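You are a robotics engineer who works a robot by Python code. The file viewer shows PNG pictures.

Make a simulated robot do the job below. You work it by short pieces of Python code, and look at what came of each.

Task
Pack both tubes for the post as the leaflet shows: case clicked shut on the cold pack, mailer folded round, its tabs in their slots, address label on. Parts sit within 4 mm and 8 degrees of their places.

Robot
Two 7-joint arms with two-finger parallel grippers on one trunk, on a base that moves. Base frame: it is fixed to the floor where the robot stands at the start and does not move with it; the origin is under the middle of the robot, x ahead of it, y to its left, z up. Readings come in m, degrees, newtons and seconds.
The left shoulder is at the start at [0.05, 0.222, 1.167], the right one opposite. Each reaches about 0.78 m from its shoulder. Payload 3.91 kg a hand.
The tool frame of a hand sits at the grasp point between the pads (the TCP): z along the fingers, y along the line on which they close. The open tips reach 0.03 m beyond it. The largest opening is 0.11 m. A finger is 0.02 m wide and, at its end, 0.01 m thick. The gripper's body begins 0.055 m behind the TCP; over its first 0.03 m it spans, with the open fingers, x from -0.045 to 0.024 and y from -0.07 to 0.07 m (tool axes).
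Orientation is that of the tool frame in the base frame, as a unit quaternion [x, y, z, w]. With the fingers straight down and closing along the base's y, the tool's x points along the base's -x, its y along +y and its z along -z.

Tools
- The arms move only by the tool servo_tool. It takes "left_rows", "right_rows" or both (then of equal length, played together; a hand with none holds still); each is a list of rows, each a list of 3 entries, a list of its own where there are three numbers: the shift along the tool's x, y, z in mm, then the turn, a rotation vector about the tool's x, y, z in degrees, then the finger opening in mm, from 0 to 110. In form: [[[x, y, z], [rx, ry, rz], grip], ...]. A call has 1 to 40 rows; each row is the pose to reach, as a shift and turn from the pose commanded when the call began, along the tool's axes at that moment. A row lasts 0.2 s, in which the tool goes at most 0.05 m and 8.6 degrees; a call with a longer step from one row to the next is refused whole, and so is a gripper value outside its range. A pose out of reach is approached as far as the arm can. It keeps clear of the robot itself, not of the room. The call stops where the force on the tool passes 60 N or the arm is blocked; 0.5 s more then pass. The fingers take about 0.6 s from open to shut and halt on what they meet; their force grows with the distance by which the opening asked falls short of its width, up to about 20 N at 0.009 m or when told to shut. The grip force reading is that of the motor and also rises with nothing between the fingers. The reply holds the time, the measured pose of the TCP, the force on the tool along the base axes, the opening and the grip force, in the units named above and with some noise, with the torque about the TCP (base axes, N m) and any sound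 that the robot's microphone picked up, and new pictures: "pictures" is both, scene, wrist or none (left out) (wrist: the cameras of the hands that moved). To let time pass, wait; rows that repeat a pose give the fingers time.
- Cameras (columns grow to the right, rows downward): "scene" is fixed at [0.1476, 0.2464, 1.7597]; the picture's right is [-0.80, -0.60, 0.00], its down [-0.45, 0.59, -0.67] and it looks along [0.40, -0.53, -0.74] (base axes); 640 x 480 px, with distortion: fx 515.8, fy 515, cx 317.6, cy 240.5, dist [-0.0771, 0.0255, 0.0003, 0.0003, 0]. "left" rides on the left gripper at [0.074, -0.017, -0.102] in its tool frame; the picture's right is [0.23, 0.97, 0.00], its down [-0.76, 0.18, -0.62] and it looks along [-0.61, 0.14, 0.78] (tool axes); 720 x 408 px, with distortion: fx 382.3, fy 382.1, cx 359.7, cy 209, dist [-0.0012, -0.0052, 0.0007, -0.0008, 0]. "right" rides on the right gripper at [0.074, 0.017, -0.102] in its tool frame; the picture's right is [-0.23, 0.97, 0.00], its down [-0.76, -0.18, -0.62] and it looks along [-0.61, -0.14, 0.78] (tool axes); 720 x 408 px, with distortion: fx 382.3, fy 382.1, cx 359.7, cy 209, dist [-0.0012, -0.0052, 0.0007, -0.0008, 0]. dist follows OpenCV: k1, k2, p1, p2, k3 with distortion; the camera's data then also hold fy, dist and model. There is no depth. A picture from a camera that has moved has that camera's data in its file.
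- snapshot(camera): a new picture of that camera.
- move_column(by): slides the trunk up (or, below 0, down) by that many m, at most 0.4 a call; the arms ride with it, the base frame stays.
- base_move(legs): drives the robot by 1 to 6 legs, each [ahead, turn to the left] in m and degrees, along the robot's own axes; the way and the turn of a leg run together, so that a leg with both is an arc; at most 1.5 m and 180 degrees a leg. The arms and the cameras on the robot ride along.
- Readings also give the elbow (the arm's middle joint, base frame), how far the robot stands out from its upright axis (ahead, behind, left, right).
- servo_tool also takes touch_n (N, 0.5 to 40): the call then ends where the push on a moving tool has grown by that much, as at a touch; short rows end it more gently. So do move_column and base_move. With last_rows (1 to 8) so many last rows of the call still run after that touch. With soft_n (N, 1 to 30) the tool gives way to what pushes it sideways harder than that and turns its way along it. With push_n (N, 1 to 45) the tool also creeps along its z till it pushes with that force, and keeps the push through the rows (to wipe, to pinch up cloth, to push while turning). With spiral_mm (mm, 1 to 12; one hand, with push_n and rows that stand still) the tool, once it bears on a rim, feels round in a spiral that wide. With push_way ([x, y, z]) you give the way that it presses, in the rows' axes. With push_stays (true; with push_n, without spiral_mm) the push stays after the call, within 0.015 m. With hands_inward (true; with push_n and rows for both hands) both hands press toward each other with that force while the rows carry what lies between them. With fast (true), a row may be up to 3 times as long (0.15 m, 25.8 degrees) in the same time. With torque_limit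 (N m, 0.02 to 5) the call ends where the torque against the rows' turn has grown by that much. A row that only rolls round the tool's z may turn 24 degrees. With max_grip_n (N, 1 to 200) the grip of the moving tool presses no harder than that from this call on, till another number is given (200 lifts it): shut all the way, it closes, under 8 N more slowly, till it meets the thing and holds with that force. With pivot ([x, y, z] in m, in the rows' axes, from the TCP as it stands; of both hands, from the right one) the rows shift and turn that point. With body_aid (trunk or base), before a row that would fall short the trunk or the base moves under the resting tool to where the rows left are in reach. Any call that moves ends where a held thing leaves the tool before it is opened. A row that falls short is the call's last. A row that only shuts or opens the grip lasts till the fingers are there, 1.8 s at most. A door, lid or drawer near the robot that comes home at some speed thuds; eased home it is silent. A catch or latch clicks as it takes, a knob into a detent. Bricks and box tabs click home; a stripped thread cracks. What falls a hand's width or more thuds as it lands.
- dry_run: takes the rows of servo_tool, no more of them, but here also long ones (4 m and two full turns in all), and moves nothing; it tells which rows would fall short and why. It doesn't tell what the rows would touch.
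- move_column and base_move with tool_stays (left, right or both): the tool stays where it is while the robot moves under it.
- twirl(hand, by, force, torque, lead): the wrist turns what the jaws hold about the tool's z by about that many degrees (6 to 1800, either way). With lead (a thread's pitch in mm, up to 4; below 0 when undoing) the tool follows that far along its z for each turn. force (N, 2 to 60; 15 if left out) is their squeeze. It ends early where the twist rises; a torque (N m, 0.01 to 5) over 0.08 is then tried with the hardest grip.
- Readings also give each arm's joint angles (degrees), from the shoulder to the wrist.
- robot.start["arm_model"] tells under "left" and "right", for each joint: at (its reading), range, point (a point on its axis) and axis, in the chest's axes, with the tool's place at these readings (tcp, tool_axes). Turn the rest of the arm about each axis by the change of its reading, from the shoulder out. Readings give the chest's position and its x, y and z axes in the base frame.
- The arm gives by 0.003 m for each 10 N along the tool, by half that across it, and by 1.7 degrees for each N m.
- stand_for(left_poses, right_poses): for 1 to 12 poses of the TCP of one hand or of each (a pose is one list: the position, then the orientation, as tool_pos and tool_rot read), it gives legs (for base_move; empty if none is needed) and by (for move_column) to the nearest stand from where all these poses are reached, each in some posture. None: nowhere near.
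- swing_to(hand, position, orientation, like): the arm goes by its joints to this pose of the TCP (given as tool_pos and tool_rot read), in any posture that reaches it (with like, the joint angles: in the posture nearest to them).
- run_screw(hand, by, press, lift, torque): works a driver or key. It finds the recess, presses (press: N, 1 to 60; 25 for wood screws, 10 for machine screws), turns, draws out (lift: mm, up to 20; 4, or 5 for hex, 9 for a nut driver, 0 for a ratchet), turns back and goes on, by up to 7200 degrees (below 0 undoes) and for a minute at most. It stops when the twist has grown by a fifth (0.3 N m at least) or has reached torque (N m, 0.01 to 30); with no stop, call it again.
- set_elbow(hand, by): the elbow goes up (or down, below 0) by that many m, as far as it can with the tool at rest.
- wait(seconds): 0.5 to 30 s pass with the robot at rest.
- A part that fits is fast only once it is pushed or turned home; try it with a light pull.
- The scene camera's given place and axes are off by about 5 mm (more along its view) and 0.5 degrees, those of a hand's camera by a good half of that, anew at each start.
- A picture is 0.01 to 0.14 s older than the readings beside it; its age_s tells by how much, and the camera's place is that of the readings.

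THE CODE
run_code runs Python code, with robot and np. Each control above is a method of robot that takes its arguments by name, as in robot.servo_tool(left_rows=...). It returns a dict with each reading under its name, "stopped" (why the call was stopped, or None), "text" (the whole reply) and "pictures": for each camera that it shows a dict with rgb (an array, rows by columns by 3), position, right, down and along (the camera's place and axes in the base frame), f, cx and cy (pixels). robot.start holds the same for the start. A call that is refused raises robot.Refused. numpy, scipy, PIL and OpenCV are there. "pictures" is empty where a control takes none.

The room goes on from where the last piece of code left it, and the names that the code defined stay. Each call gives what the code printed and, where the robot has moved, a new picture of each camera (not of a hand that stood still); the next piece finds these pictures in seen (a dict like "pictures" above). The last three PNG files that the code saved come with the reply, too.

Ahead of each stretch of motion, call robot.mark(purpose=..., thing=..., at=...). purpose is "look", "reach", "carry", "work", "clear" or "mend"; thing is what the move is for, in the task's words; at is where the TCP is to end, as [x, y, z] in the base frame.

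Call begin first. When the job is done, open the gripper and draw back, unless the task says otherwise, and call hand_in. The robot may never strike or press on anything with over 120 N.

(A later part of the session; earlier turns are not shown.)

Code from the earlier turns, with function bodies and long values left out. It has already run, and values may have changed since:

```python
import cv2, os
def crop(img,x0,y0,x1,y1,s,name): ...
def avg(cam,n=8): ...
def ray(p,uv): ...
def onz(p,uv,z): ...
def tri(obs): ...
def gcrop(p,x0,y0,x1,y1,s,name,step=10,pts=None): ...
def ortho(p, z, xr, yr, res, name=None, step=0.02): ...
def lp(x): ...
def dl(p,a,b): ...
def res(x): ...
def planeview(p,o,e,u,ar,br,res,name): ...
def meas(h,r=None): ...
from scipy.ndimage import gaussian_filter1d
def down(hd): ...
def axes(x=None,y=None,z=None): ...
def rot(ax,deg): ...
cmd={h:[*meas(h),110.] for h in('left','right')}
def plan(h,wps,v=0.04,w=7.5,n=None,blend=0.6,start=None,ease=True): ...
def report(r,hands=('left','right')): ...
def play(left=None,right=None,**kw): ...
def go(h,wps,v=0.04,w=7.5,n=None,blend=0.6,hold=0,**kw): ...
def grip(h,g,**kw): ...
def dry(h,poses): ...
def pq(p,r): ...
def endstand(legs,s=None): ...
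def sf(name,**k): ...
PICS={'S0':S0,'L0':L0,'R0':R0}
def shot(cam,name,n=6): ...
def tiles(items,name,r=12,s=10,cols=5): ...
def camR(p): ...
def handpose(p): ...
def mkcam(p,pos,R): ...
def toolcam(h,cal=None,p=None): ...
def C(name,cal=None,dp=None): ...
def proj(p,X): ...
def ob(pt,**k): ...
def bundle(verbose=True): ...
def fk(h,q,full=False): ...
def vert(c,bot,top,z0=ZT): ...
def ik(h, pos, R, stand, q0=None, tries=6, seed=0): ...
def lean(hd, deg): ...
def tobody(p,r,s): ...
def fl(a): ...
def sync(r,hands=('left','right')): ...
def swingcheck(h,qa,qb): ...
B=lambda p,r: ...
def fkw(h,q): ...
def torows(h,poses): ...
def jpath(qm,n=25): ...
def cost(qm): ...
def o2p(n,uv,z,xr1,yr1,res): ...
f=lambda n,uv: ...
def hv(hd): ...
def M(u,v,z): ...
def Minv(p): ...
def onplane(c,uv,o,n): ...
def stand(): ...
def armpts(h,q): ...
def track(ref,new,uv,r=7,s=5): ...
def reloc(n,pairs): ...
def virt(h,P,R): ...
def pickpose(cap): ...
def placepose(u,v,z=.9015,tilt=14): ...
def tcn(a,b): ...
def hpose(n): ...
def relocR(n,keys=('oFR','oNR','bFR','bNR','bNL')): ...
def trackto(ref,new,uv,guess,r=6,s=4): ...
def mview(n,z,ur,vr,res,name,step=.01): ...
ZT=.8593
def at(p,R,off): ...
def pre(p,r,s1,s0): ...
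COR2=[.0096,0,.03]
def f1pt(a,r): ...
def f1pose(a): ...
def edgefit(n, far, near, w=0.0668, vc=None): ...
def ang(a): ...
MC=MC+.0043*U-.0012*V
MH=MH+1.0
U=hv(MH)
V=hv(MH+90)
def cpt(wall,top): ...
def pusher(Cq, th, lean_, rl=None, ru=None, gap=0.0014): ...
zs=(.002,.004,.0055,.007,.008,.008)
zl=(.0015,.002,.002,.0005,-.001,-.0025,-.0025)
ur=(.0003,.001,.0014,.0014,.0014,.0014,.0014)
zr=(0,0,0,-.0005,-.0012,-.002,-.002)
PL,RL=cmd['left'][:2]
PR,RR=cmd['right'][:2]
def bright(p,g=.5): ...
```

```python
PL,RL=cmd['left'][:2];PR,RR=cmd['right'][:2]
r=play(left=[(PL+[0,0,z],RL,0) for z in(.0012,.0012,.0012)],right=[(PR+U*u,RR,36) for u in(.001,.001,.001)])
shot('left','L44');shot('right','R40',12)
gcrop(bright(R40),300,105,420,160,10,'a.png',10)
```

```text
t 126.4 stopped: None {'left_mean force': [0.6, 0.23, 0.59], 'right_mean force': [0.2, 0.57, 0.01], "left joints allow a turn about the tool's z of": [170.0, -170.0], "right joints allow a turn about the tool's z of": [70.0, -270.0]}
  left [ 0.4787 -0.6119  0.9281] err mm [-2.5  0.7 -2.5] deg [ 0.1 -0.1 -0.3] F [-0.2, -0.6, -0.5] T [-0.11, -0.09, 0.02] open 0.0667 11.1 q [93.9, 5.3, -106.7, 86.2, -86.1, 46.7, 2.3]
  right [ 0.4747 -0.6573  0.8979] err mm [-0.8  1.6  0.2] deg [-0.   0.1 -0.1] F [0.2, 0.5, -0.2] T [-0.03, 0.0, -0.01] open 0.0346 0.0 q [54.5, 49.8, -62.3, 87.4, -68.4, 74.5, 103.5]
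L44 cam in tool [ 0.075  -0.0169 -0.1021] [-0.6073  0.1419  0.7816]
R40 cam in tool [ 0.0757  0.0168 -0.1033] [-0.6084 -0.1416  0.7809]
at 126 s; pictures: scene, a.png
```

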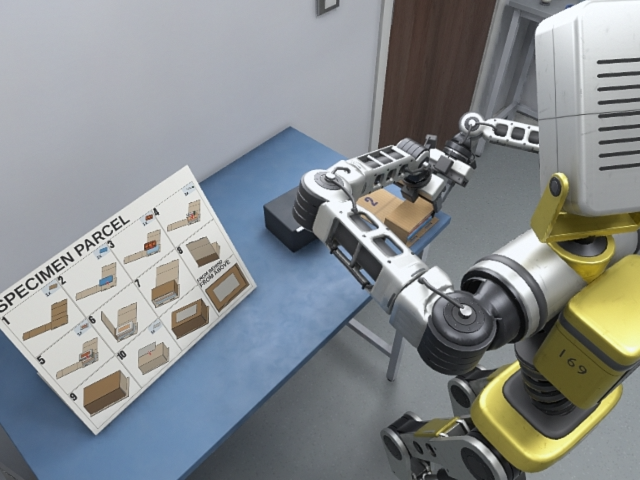

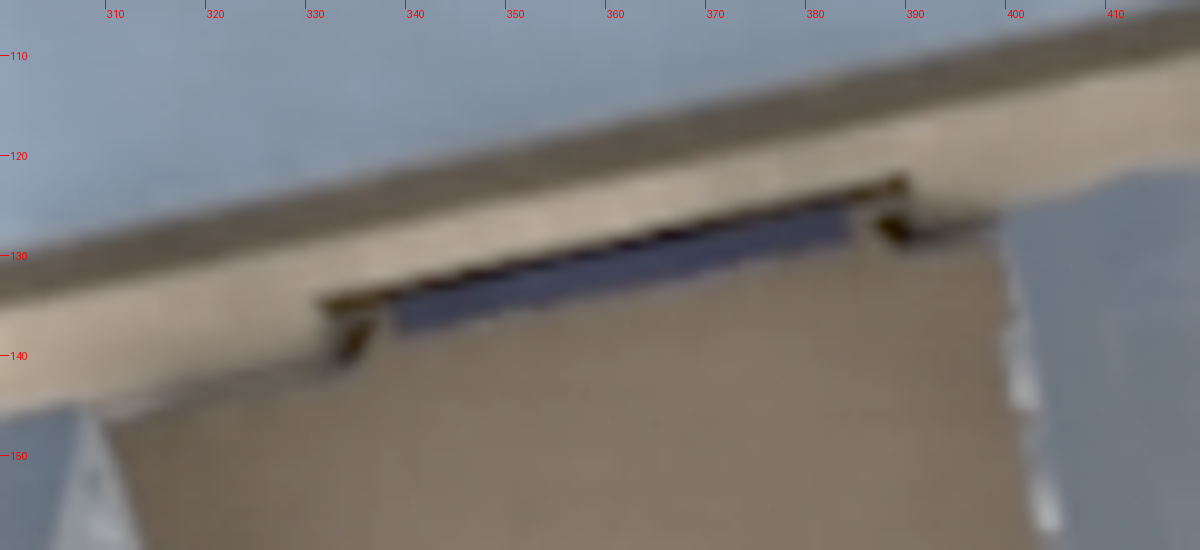

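```python
PL,RL=cmd['left'][:2];PR,RR=cmd['right'][:2]
r=play(left=[(PL-[0,0,z],RL,0) for z in(.002,.005,.008,.011,.011,.011)],max_grip_n=200)
shot('left','L45');shot('right','R41',12)
gcrop(bright(R41),300,105,420,160,10,'a.png',10)
```

```text
t 127.9 stopped: None {'left_mean force': [-1.38, -0.7, 17.3], 'right_mean force': [-0.14, -2.56, -0.63], "left joints allow a turn about the tool's z of": [170.0, -170.0]}
  left [ 0.4785 -0.616   0.9273] err mm [-2.7 -3.4  7.7] deg [-0.9 -0.1 -0.1] F [-2.5, -0.4, 16.9] T [-0.23, -0.12, 0.07] open 0.0666 19.9 q [93.3, 5.4, -106.6, 86.0, -86.6, 45.8, 2.1]
L45 cam in tool [ 0.073  -0.0159 -0.1032] [-0.6072  0.1415  0.7819]
R41 cam in tool [ 0.0735  0.0182 -0.103 ] [-0.6062 -0.14    0.783 ]
at 128 s; pictures: scene, a.png
```

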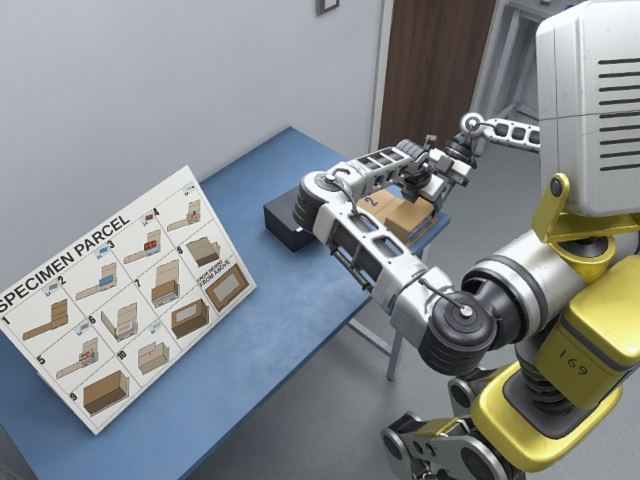

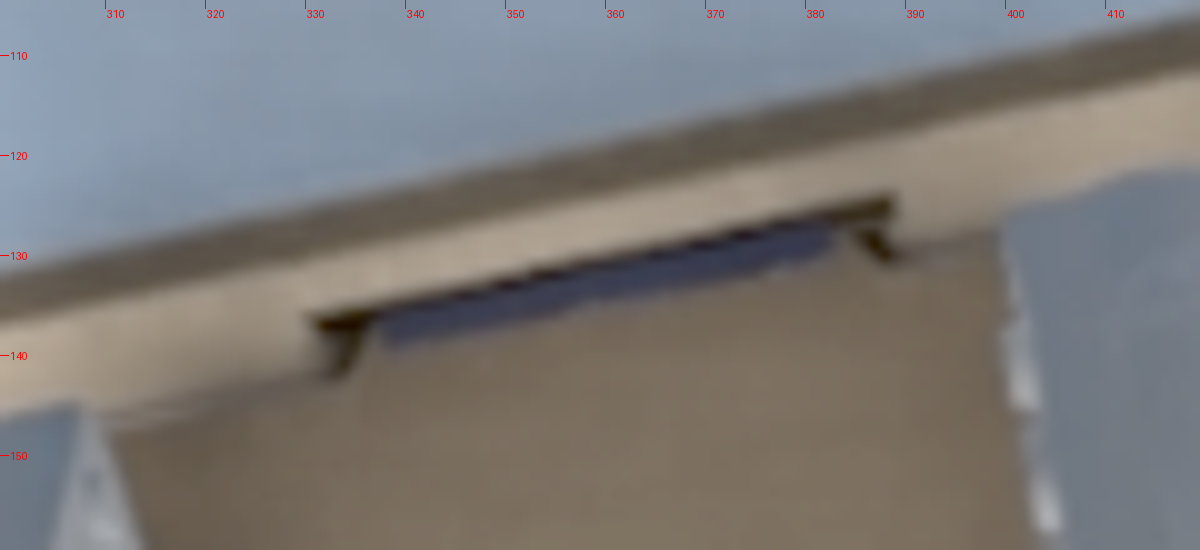

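```python
PL,RL=cmd['left'][:2];PR,RR=cmd['right'][:2]
robot.mark(purpose='mend',thing='tab of mailer flap 1',at=fl(PL+[0,0,.013]))
r=play(left=[(PL+[0,0,z],RL,0) for z in(.005,.01,.013,.013,.013)],right=[(PR+[0,0,z]-U*u,RR,36) for z,u in[(0,0),(.0005,.0003),(.001,.0005),(.001,.0005),(.001,.0005)]],max_grip_n=13)
shot('left','L46');shot('right','R42',12)
gcrop(bright(R42),300,105,420,160,10,'a.png',10)
def prof(n,y0,y1,xc=360,slope=-.205,hw=12):
    im=PICS[n]['rgb'].astype(np.float32);ys=np.arange(y0,y1,.1);xs=np.arange(xc-hw,xc+hw+1)
    X,Y=np.meshgrid(xs,ys);return ys,cv2.remap(im,X.astype(np.float32),(Y+slope*(X-xc)).astype(np.float32),cv2.INTER_LINEAR).mean(1)
from scipy.signal import find_peaks
def edges(n,y0,y1,ch,th=3,**k):
    ys,p=prof(n,y0,y1,**k);d=gaussian_filter1d(p[:,ch],3,order=1)*10;i,_=find_peaks(np.abs(d),height=th);return [(round(float(ys[j]),1),int(d[j])) for j in i]
for n in('R36','R37','R39','R40','R41','R42'):print(n,edges(n,108,145,2),edges(n,215,245,0,8,slope=-.15))
```

```text
t 129.0 stopped: None {'left_mean force': [0.22, 0.15, -0.64], 'right_mean force': [0.02, -0.48, -0.05], "left joints allow a turn about the tool's z of": [170.0, -170.0], "right joints allow a turn about the tool's z of": [70.0, -270.0]}
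  left [ 0.4789 -0.6129  0.9299] err mm [-2.3 -0.3 -2.7] deg [ 0.1  0.2 -0.3] F [-0.1, 1.0, 0.6] T [-0.08, 0.0, 0.0] open 0.0667 12.3 q [93.8, 5.4, -106.2, 86.1, -85.7, 47.1, 1.8]
  right [ 0.4757 -0.6578  0.8973] err mm [ 0.1  0.6 -1.4] deg [-0.   0.1 -0.1] F [-0.4, 0.5, 0.6] T [-0.01, 0.0, -0.04] open 0.0346 0.0 q [54.5, 49.9, -62.3, 87.4, -68.4, 74.6, 103.5]
L46 cam in tool [ 0.0738 -0.0161 -0.1037] [-0.6077  0.139   0.7819]
R42 cam in tool [ 0.0748  0.0185 -0.103 ] [-0.608  -0.1409  0.7813]
R36 [(110.2, 22), (116.0, -35), (118.6, 6), (120.3, -6), (124.4, 11), (127.3, 8), (131.3, 8), (133.2, -4)] [(231.3, 35), (236.4, 10), (242.7, -9)]
R37 [(117.3, -27), (123.4, 26), (128.6, -39), (130.8, 12), (134.4, 6)] [(231.4, 20), (233.5, 34), (242.2, 16), (244.4, -8)]
R39 [(118.1, -25), (124.2, 24), (129.3, -37), (131.5, 11), (135.2, 6)] [(231.3, 22), (233.3, 32), (242.2, 14), (244.3, -10)]
R40 [(116.8, -26), (122.9, 26), (128.1, -37), (130.3, 12), (133.9, 7)] [(232.4, 33), (241.8, 18), (244.2, -10)]
R41 [(118.6, -25), (124.5, 23), (129.6, -35), (131.8, 9), (135.0, 5)] [(231.3, 36), (236.4, -8), (241.1, 23), (244.3, -8)]
R42 [(117.1, -26), (123.2, 26), (128.6, -40), (131.5, 5), (133.8, 13), (138.0, 7)] [(238.0, 35)]
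at 129 s; pictures: scene, left, a.png
```

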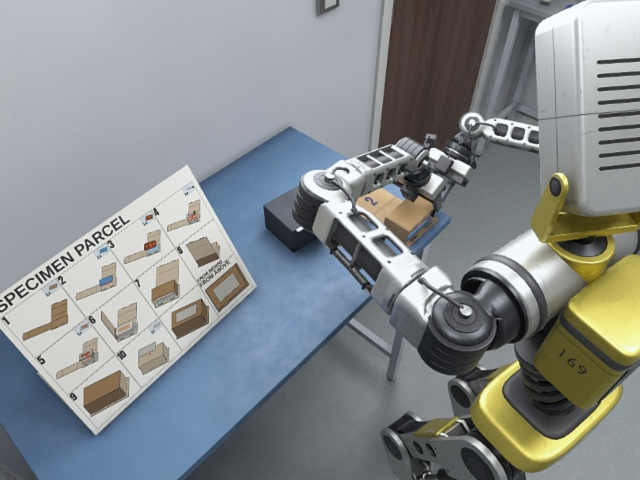

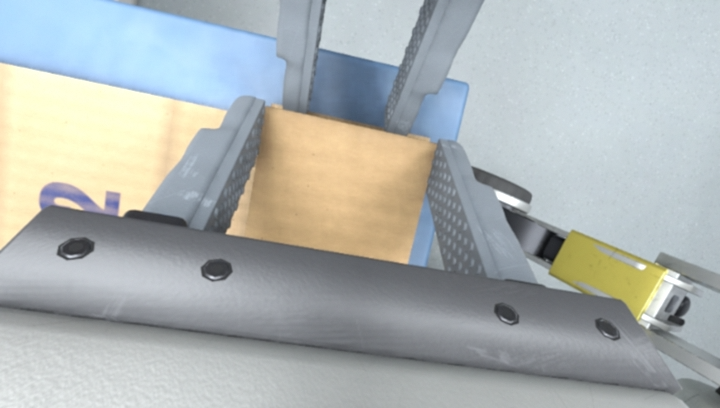

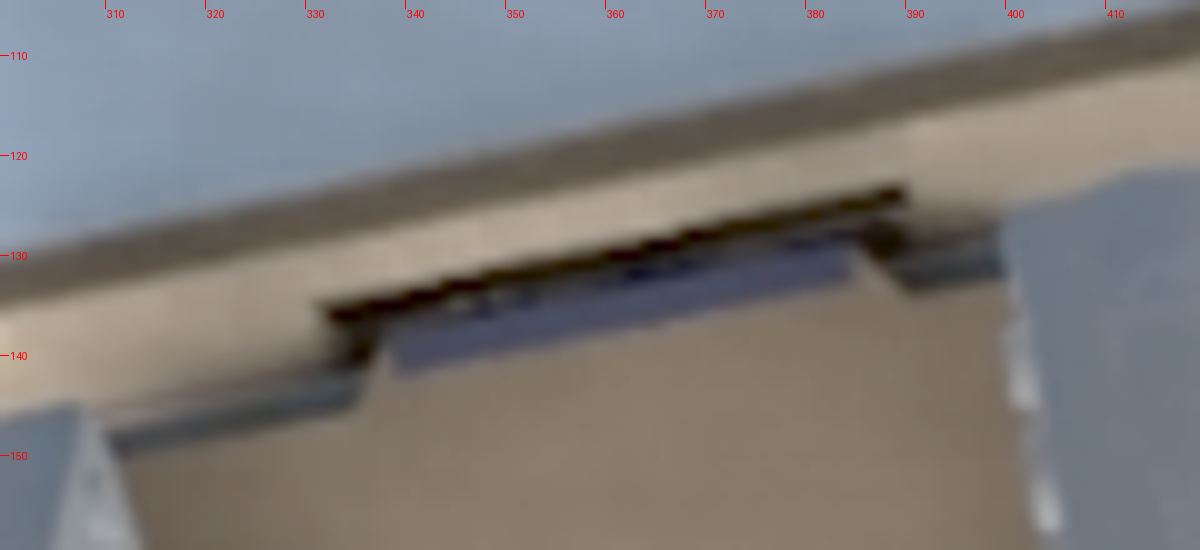

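```python
PL,RL=cmd['left'][:2];PR,RR=cmd['right'][:2]
robot.mark(purpose='work',thing='tab of mailer flap 1',at=fl(PL-[0,0,.007]))
r=play(left=[(PL-[0,0,z],RL,0) for z in(.001,.004,.007,.010,.012,.012,.012)],right=[(PR+U*.0008,RR,36)],max_grip_n=200)
shot('left','L47');shot('right','R43',12)
gcrop(bright(R43),300,105,420,160,10,'a.png',10)
for n in('R43',):print(n,edges(n,108,145,2),edges(n,215,245,0,8,slope=-.15))
```

```text
t 130.5 stopped: None {'left_mean force': [-0.57, 2.82, 13.31], 'right_mean force': [-0.49, -1.57, -0.19], "left joints allow a turn about the tool's z of": [170.0, -170.0], "right joints allow a turn about the tool's z of": [70.0, -270.0], 'heard': 'click'}
  left [ 0.4778 -0.6126  0.9249] err mm [-3.4  0.   4.3] deg [-0.4 -0.  -0.2] F [-0.5, 3.2, 13.8] T [-0.02, -0.02, -0.05] open 0.0665 19.7 q [93.1, 5.3, -106.6, 85.8, -86.5, 46.3, 1.9]
  right [ 0.4746 -0.6601  0.8987] err mm [-0.9 -0.9  0. ] deg [-0.2  0.1 -0.1] F [-0.2, -0.7, 0.0] T [0.01, 0.01, 0.01] open 0.0346 0.1 q [54.5, 50.0, -62.3, 87.3, -68.3, 74.7, 103.3]
L47 cam in tool [ 0.0749 -0.0186 -0.1027] [-0.6081  0.1427  0.781 ]
R43 cam in tool [ 0.0743  0.0184 -0.1011] [-0.6088 -0.1417  0.7805]
R43 [(117.2, -27), (123.2, 26), (128.1, -28)] [(224.5, 37), (240.3, 23), (244.3, -8)]
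at 131 s; pictures: scene, left, a.png
```

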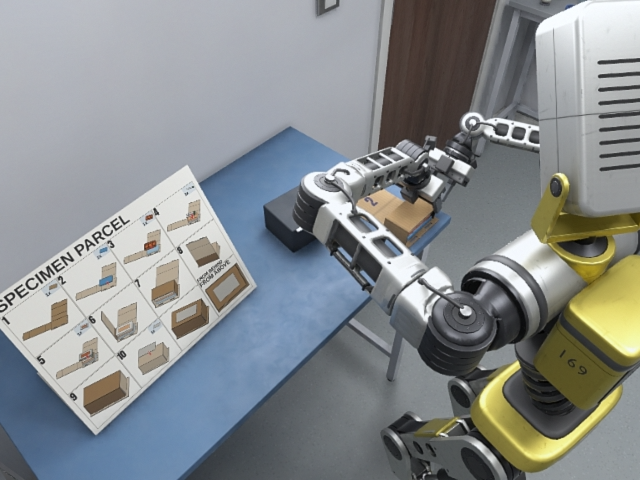

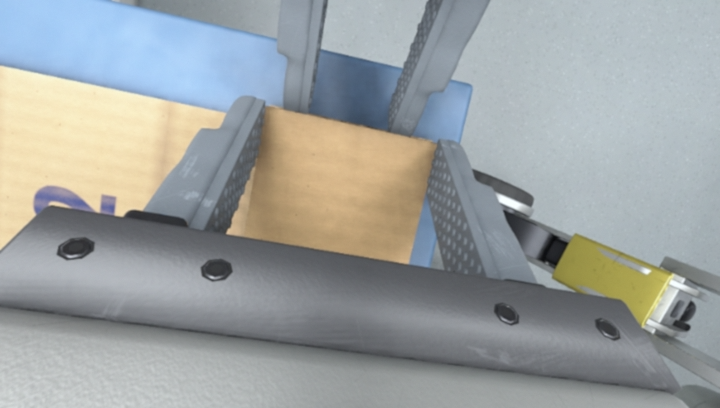

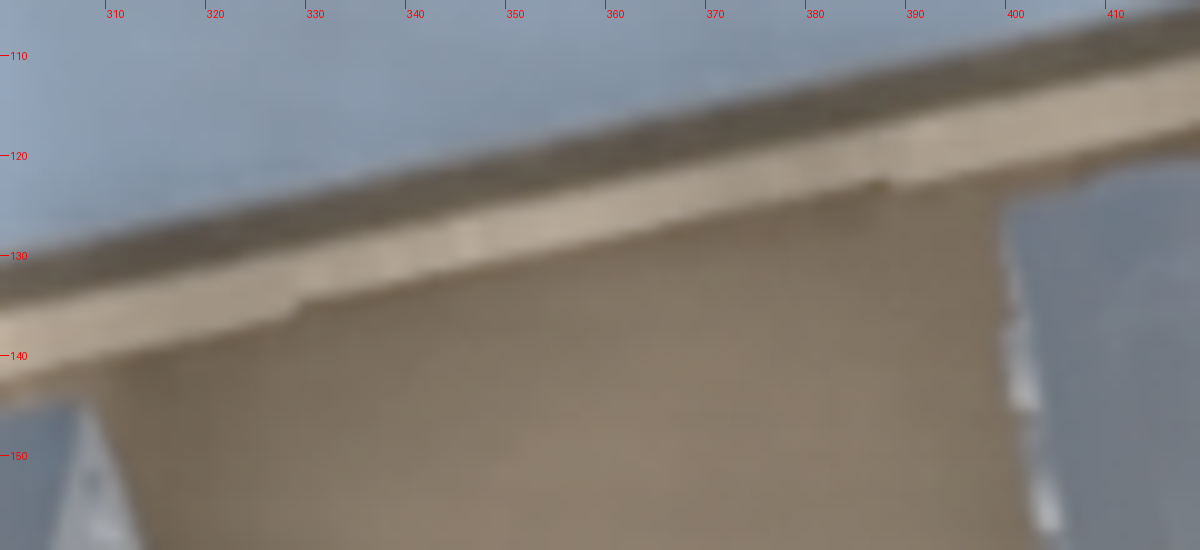

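```python
MC=MC-.0006*U-.0017*V
print('flap2 edge',Minv(onz(C('L47'),[(0,65.5),(228,109)],.8618)))
PL,RL=cmd['left'][:2];PR,RR=cmd['right'][:2]
PL0=PL+[0,0,.0065];piv=M(-.06,0,ZT)
def tiltpose(a): Rr=rot(V,-a);return piv+Rr.apply(PL0-piv),Rr*RL,0
Ps,Rs=at(M(.082,.112,ZT+.0028),lean(MH,50),COR2)
rp_=plan('right',[(PR+.02*U+[0,0,.002],None,30),(Ps+.012*U-.03*V+[0,0,.005],Rs,6),(Ps,Rs,0)],v=.022)
lp_=[tiltpose(a) for a in(0,0,1,3,5,7,9,10)];n=max(len(lp_),len(rp_));lp_+=lp_[-1:]*(n-len(lp_));rp_+=rp_[-1:]*(n-len(rp_))
t=robot.dry_run(left_rows=torows('left',lp_),right_rows=torows('right',rp_))['text'];print(t,n)
if 'every' in t:
    robot.mark(purpose='work',thing='mailer: try tab 1 and raise flap 2',at=fl(lp_[-1][0]))
    play(left=lp_,right=rp_);shot('left','L48');shot('right','R44');shot('scene','S18')
    gcrop(R44,100,60,720,290,2.2,'a.png',20)
```

```text
flap2 edge [[0.0584 0.1522 0.8618]
 [0.0598 0.0554 0.8618]]
every row is in reach 8
t 132.6 stopped: None {"left joints allow a turn about the tool's z of": [170.0, -170.0], "right joints allow a turn about the tool's z of": [90.0, -250.0]}
  left [ 0.4804 -0.5997  0.9424] err mm [-2.2 -0.3 -1.4] deg [ 0.1  0.  -0.2] F [-0.1, 0.0, -1.6] T [-0.06, -0.03, -0.01] open 0.0665 19.1 q [92.3, 13.4, -105.3, 94.5, -91.5, 37.7, 4.2]
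  right [ 0.5835 -0.6805  0.8858] err mm [-0.7 -0.2 -2.9] deg [-0.2  0.1  0.1] F [-0.1, -1.0, 0.5] T [0.01, 0.03, -0.02] open 0.0002 16.0 q [65.4, 25.4, -62.6, 40.1, -66.5, 86.7, 83.9]
L48 cam in tool [ 0.0739 -0.0164 -0.1026] [-0.6072  0.1404  0.782 ]
R44 cam in tool [ 0.0726  0.0182 -0.1036] [-0.607  -0.1411  0.782 ]
at 133 s; pictures: scene, right, left, a.png
```

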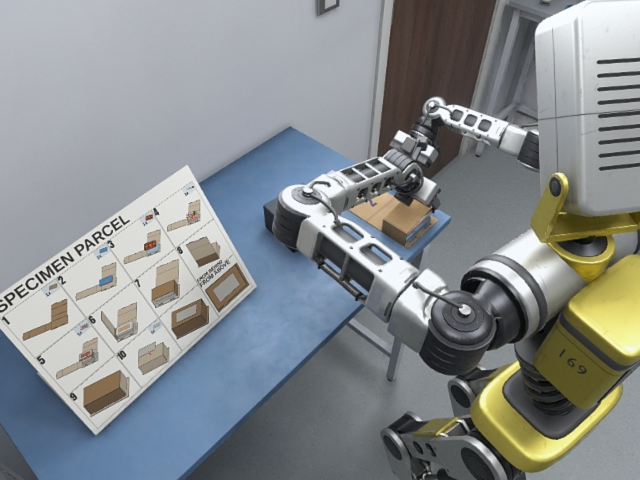

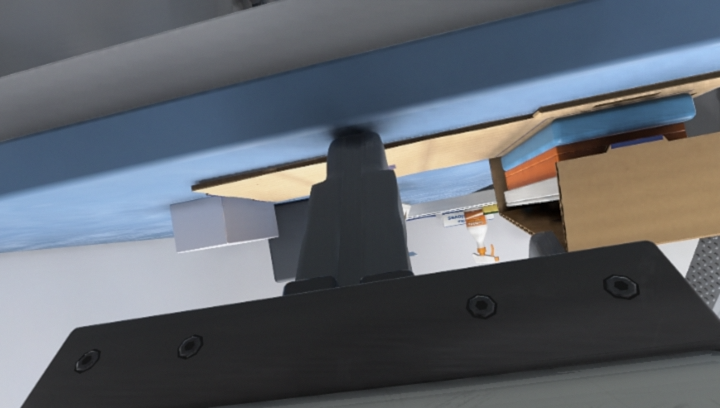

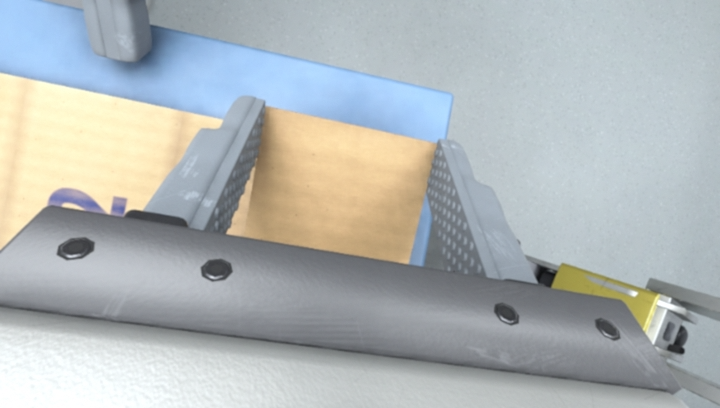

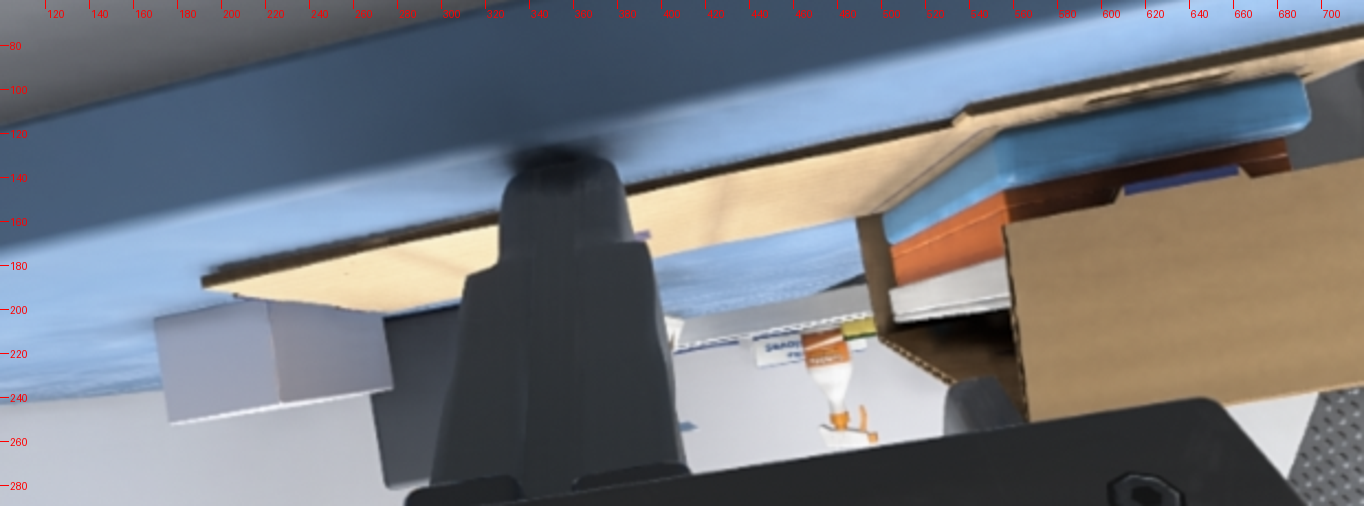

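```python
gcrop(R44,480,60,720,260,5.5,'a.png',10);gcrop(S18,340,170,460,270,8,'b.png')
c=C('R44')
print('base',Minv(onz(c,[(537.5,112),(533,116.5),(191.5,189.5)],.8618)))
print('wall far edge',Minv(onplane(c,[(558,162)],M(0,.0316,0),V)),Minv(onplane(c,[(567.5,250)],M(0,.033,0),V)),'tab',edgefit('R44',(611,143),(662,134.5),.0201,vc=-.0003))
print('C',edgefit('L48',(264.5,105.5),(435.5,142.8),.0668),'flap2 edge',Minv(onz(C('L48'),[(0,72),(224,118)],.8618)))
```

```text
base [[0.0637 0.0373 0.8618]
 [0.0563 0.0368 0.8618]
 [0.0463 0.2007 0.8618]]
wall far edge [[0.0589 0.0316 0.8829]] [[0.0541 0.033  0.9198]] tab (array([ 0.057 , -0.0004,  0.8792]), np.float64(0.8))
C (array([0.0528, 0.0004, 0.9249]), np.float64(0.5)) flap2 edge [[0.0558 0.1671 0.8618]
 [0.0554 0.0614 0.8618]]
at 133 s; pictures: a.png, b.png
```

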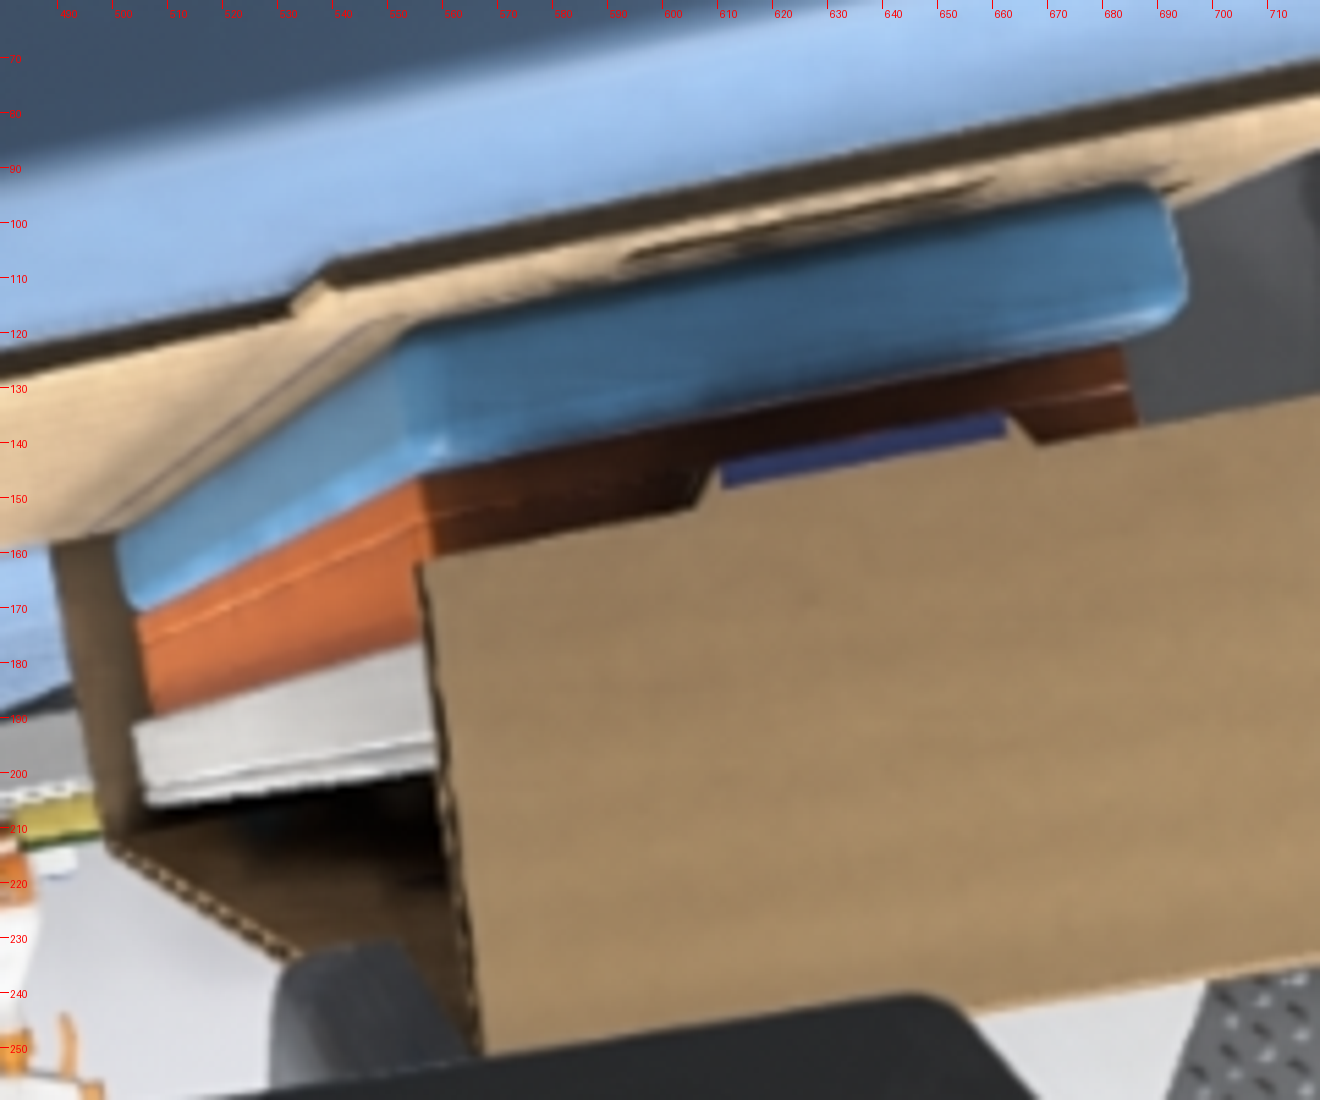

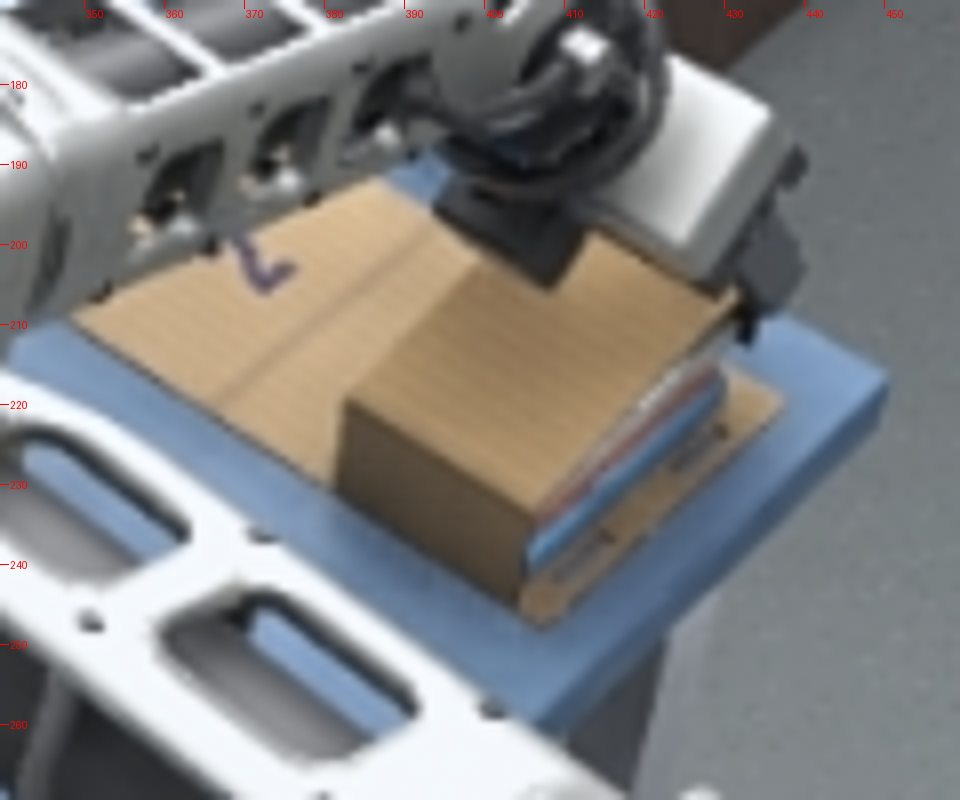

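```python
robot.mark(purpose='mend',thing='tab of mailer flap 1',at=fl(PL0))
play(left=[tiltpose(a) for a in(8.5,6,3.5,2.3)]);shot('left','L49');shot('right','R45',12)
gcrop(bright(R45),530,65,720,150,7,'a.png',10)
```

```text
t 133.6 stopped: None {"left joints allow a turn about the tool's z of": [170.0, -170.0]}
  left [ 0.4802 -0.6113  0.929 ] err mm [-1.3 -1.5 -2.1] deg [ 0.4  0.  -0.1] F [-0.9, -0.5, -0.7] T [-0.1, -0.06, -0.02] open 0.0665 19.2 q [93.0, 7.0, -106.0, 87.7, -87.5, 45.1, 2.5]
L49 cam in tool [ 0.0734 -0.0161 -0.1022] [-0.606   0.142   0.7827]
R45 cam in tool [ 0.0724  0.0179 -0.1037] [-0.6061 -0.1393  0.7831]
at 134 s; pictures: scene, left, a.png
```

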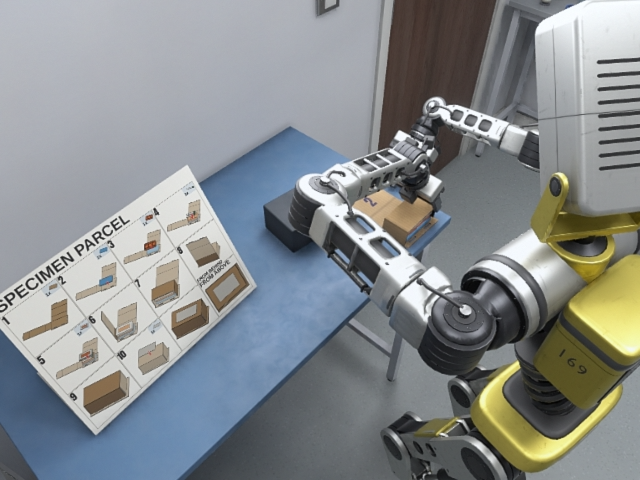

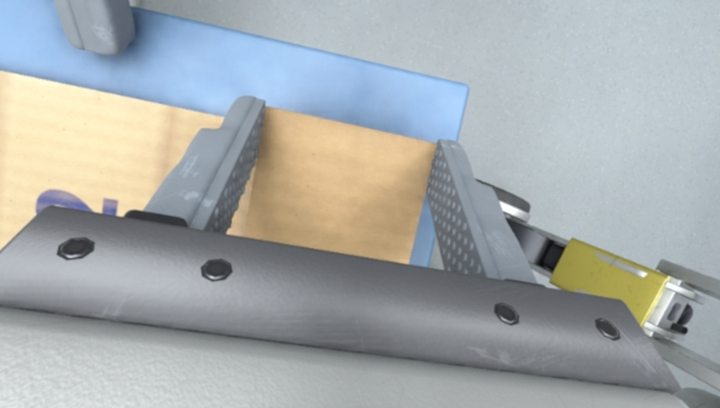

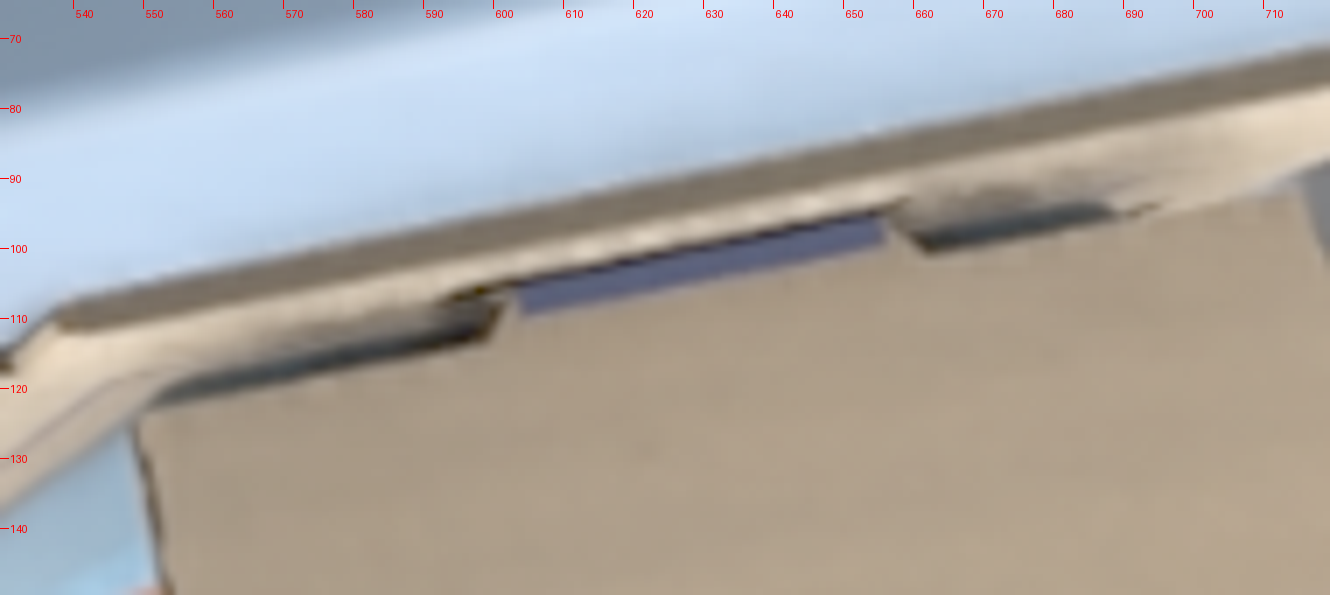

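```python
PL,RL_=cmd['left'][:2]
r=play(left=[(PL-[0,0,z]-U*u,RL_,0) for z,u in[(.001,.0004),(.004,.0006),(.008,.001),(.012,.0015),(.0155,.002),(.0155,.002),(.0155,.002)]])
shot('left','L50');shot('right','R46',12)
gcrop(bright(R46),530,65,720,150,7,'a.png',10)
```

```text
t 135.1 stopped: None {'left_mean force': [0.06, -0.69, 18.44], 'right_mean force': [0.29, -0.19, -0.34], "left joints allow a turn about the tool's z of": [170.0, -170.0], 'heard': 'click'}
  left [ 0.4796 -0.6097  0.9239] err mm [-2.1 -1.8  8.3] deg [-0.8 -0.1  0.1] F [-0.1, -0.2, 18.4] T [-0.18, 0.12, -0.02] open 0.0665 20.0 q [92.1, 7.6, -106.3, 88.0, -88.6, 43.6, 2.5]
L50 cam in tool [ 0.0732 -0.0175 -0.1035] [-0.6077  0.1418  0.7814]
R46 cam in tool [ 0.0749  0.0168 -0.1022] [-0.6078 -0.1395  0.7818]
at 135 s; pictures: scene, left, a.png
```

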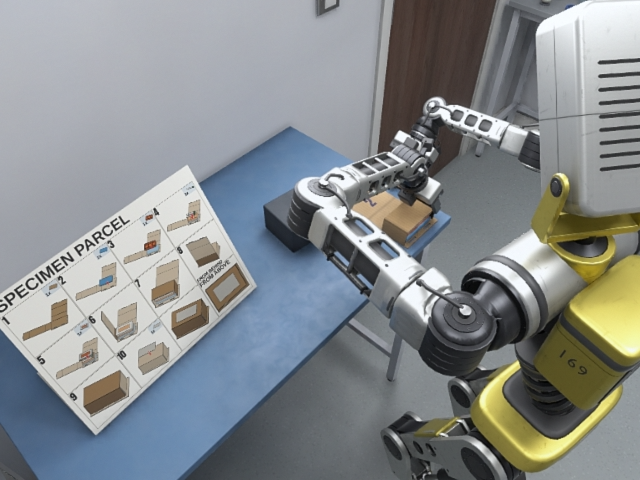

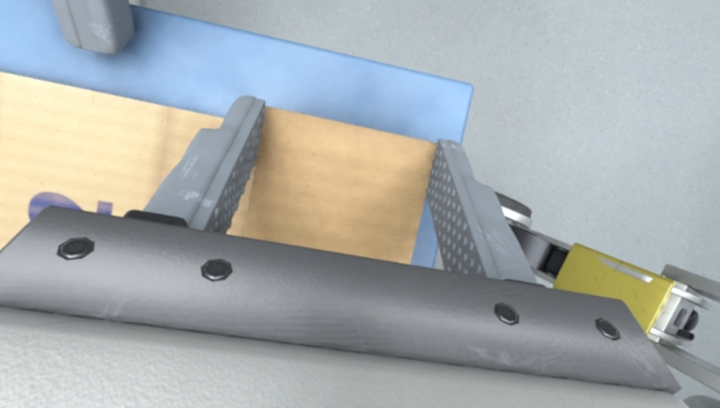

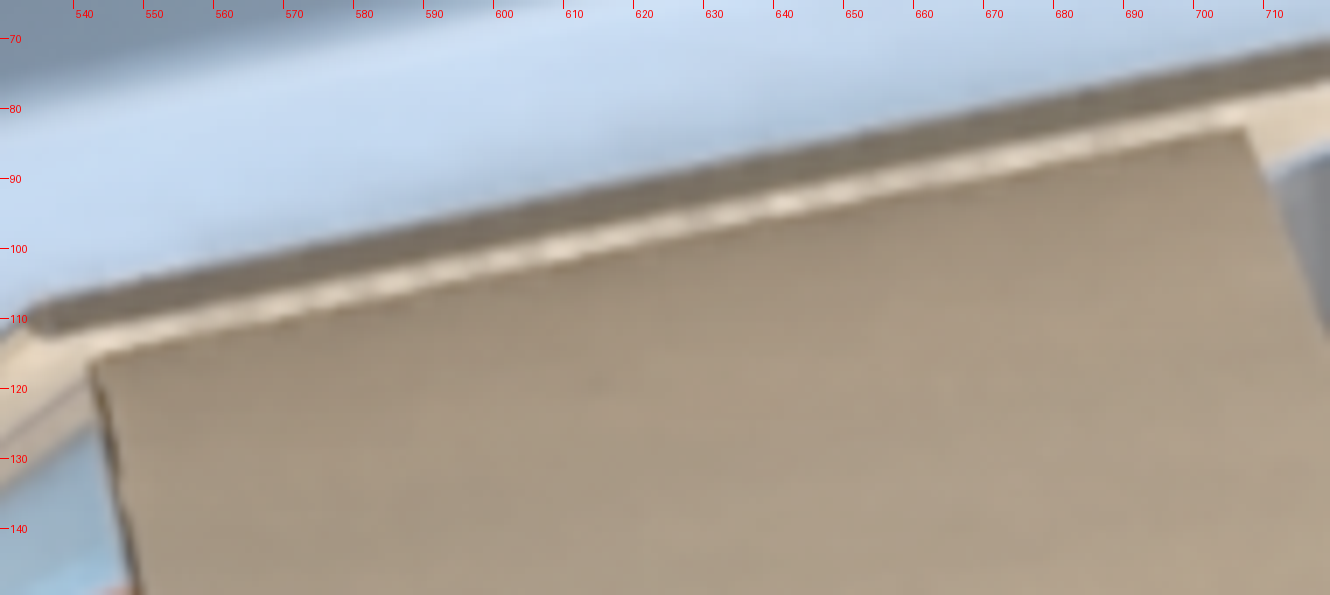

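```python
PL,RL_=cmd['left'][:2];print(PL)
robot.mark(purpose='work',thing='tab of mailer flap 1',at=fl(PL+[0,0,.0135]))
r=play(left=[(PL+[0,0,z]+U*u,RL_,0) for z,u in[(.005,.0005),(.009,.001),(.011,.001),(.012,.001),(.013,.001),(.0137,.001),(.0137,.001),(.0137,.001)]])
shot('left','L51');shot('right','R47',12)
gcrop(bright(R47),530,65,720,150,7,'a.png',10)
```

```text
[ 0.4817 -0.6079  0.9156]
t 136.8 stopped: None {'left_mean force': [0.38, 0.15, -0.36], 'right_mean force': [0.04, -0.38, 0.68], "left joints allow a turn about the tool's z of": [170.0, -170.0]}
  left [ 0.4802 -0.6084  0.9275] err mm [-1.4  0.5 -1.8] deg [ 0.3 -0.1 -0.1] F [0.6, 0.0, -0.2] T [-0.06, -0.01, 0.01] open 0.0665 19.5 q [92.8, 7.3, -106.0, 88.0, -87.9, 45.0, 2.7]
L51 cam in tool [ 0.0755 -0.0156 -0.1019] [-0.6076  0.1422  0.7815]
R47 cam in tool [ 0.0752  0.0195 -0.1019] [-0.6072 -0.1391  0.7823]
at 137 s; pictures: scene, left, a.png
```

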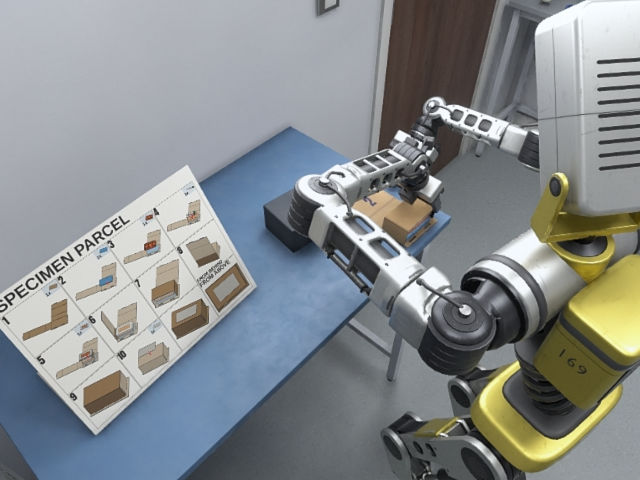

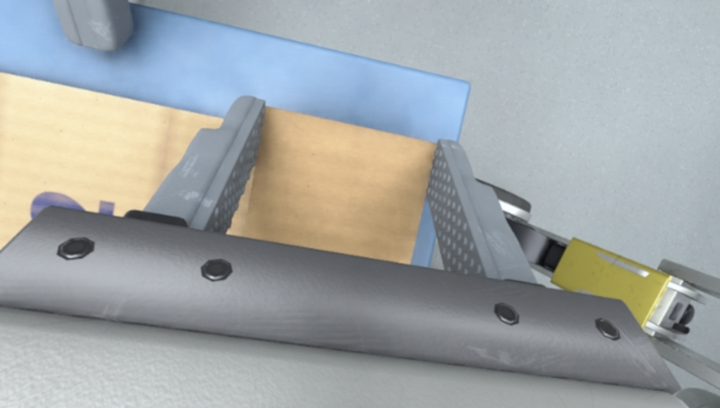

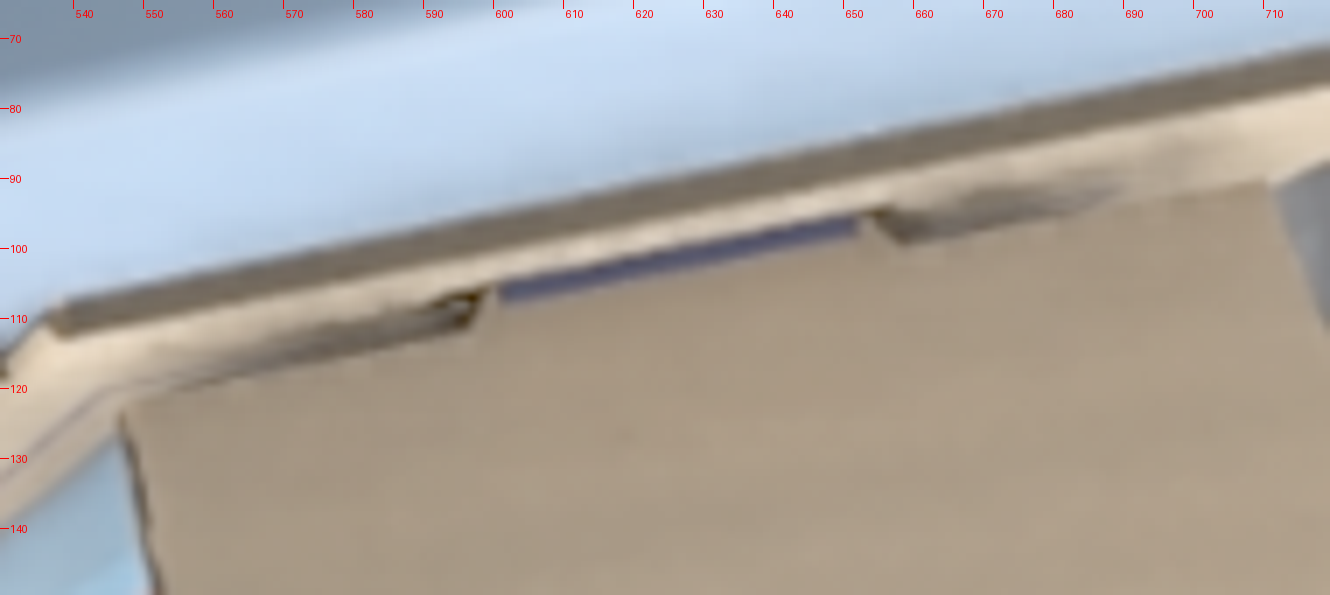

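```python
PL,RL=cmd['left'][:2];PLs=PL-[0,0,.0037];piv=M(0,-.0444,ZT)
def rollpose(a): Rr=rot(U,a);return piv+Rr.apply(PLs-piv),Rr*RL,0
assert rot(U,9).apply(V)[2]>0
pth=[(PL-[0,0,.003],RL,0),(PL-[0,0,.005],RL,0)]+[rollpose(a) for a in(1,3,5,7,8.5,9.5)]
robot.mark(purpose='work',thing='mailer: raise flap 2',at=fl(pth[-1][0]))
r=play(left=pth)
shot('left','L52');shot('right','R48');shot('scene','S19')
gcrop(R48,100,60,720,290,2.2,'a.png',20);gcrop(S19,320,160,460,270,8,'b.png')
```

```text
t 138.9 stopped: None {"left joints allow a turn about the tool's z of": [190.0, -200.0], 'heard': 'click'}
  left [ 0.4701 -0.6087  0.9314] err mm [-0.  -1.1 -1.1] deg [ 0.3  0.3 -0.1] F [0.3, -0.5, -0.4] T [-0.09, 0.09, 0.05] open 0.0665 19.8 q [97.4, 5.6, -110.5, 95.2, -102.4, 42.8, 17.3]
L52 cam in tool [ 0.0741 -0.0166 -0.1033] [-0.6065  0.1411  0.7824]
R48 cam in tool [ 0.0751  0.0194 -0.1018] [-0.6074 -0.1388  0.7822]
at 139 s; pictures: scene, left, a.png, b.png
```

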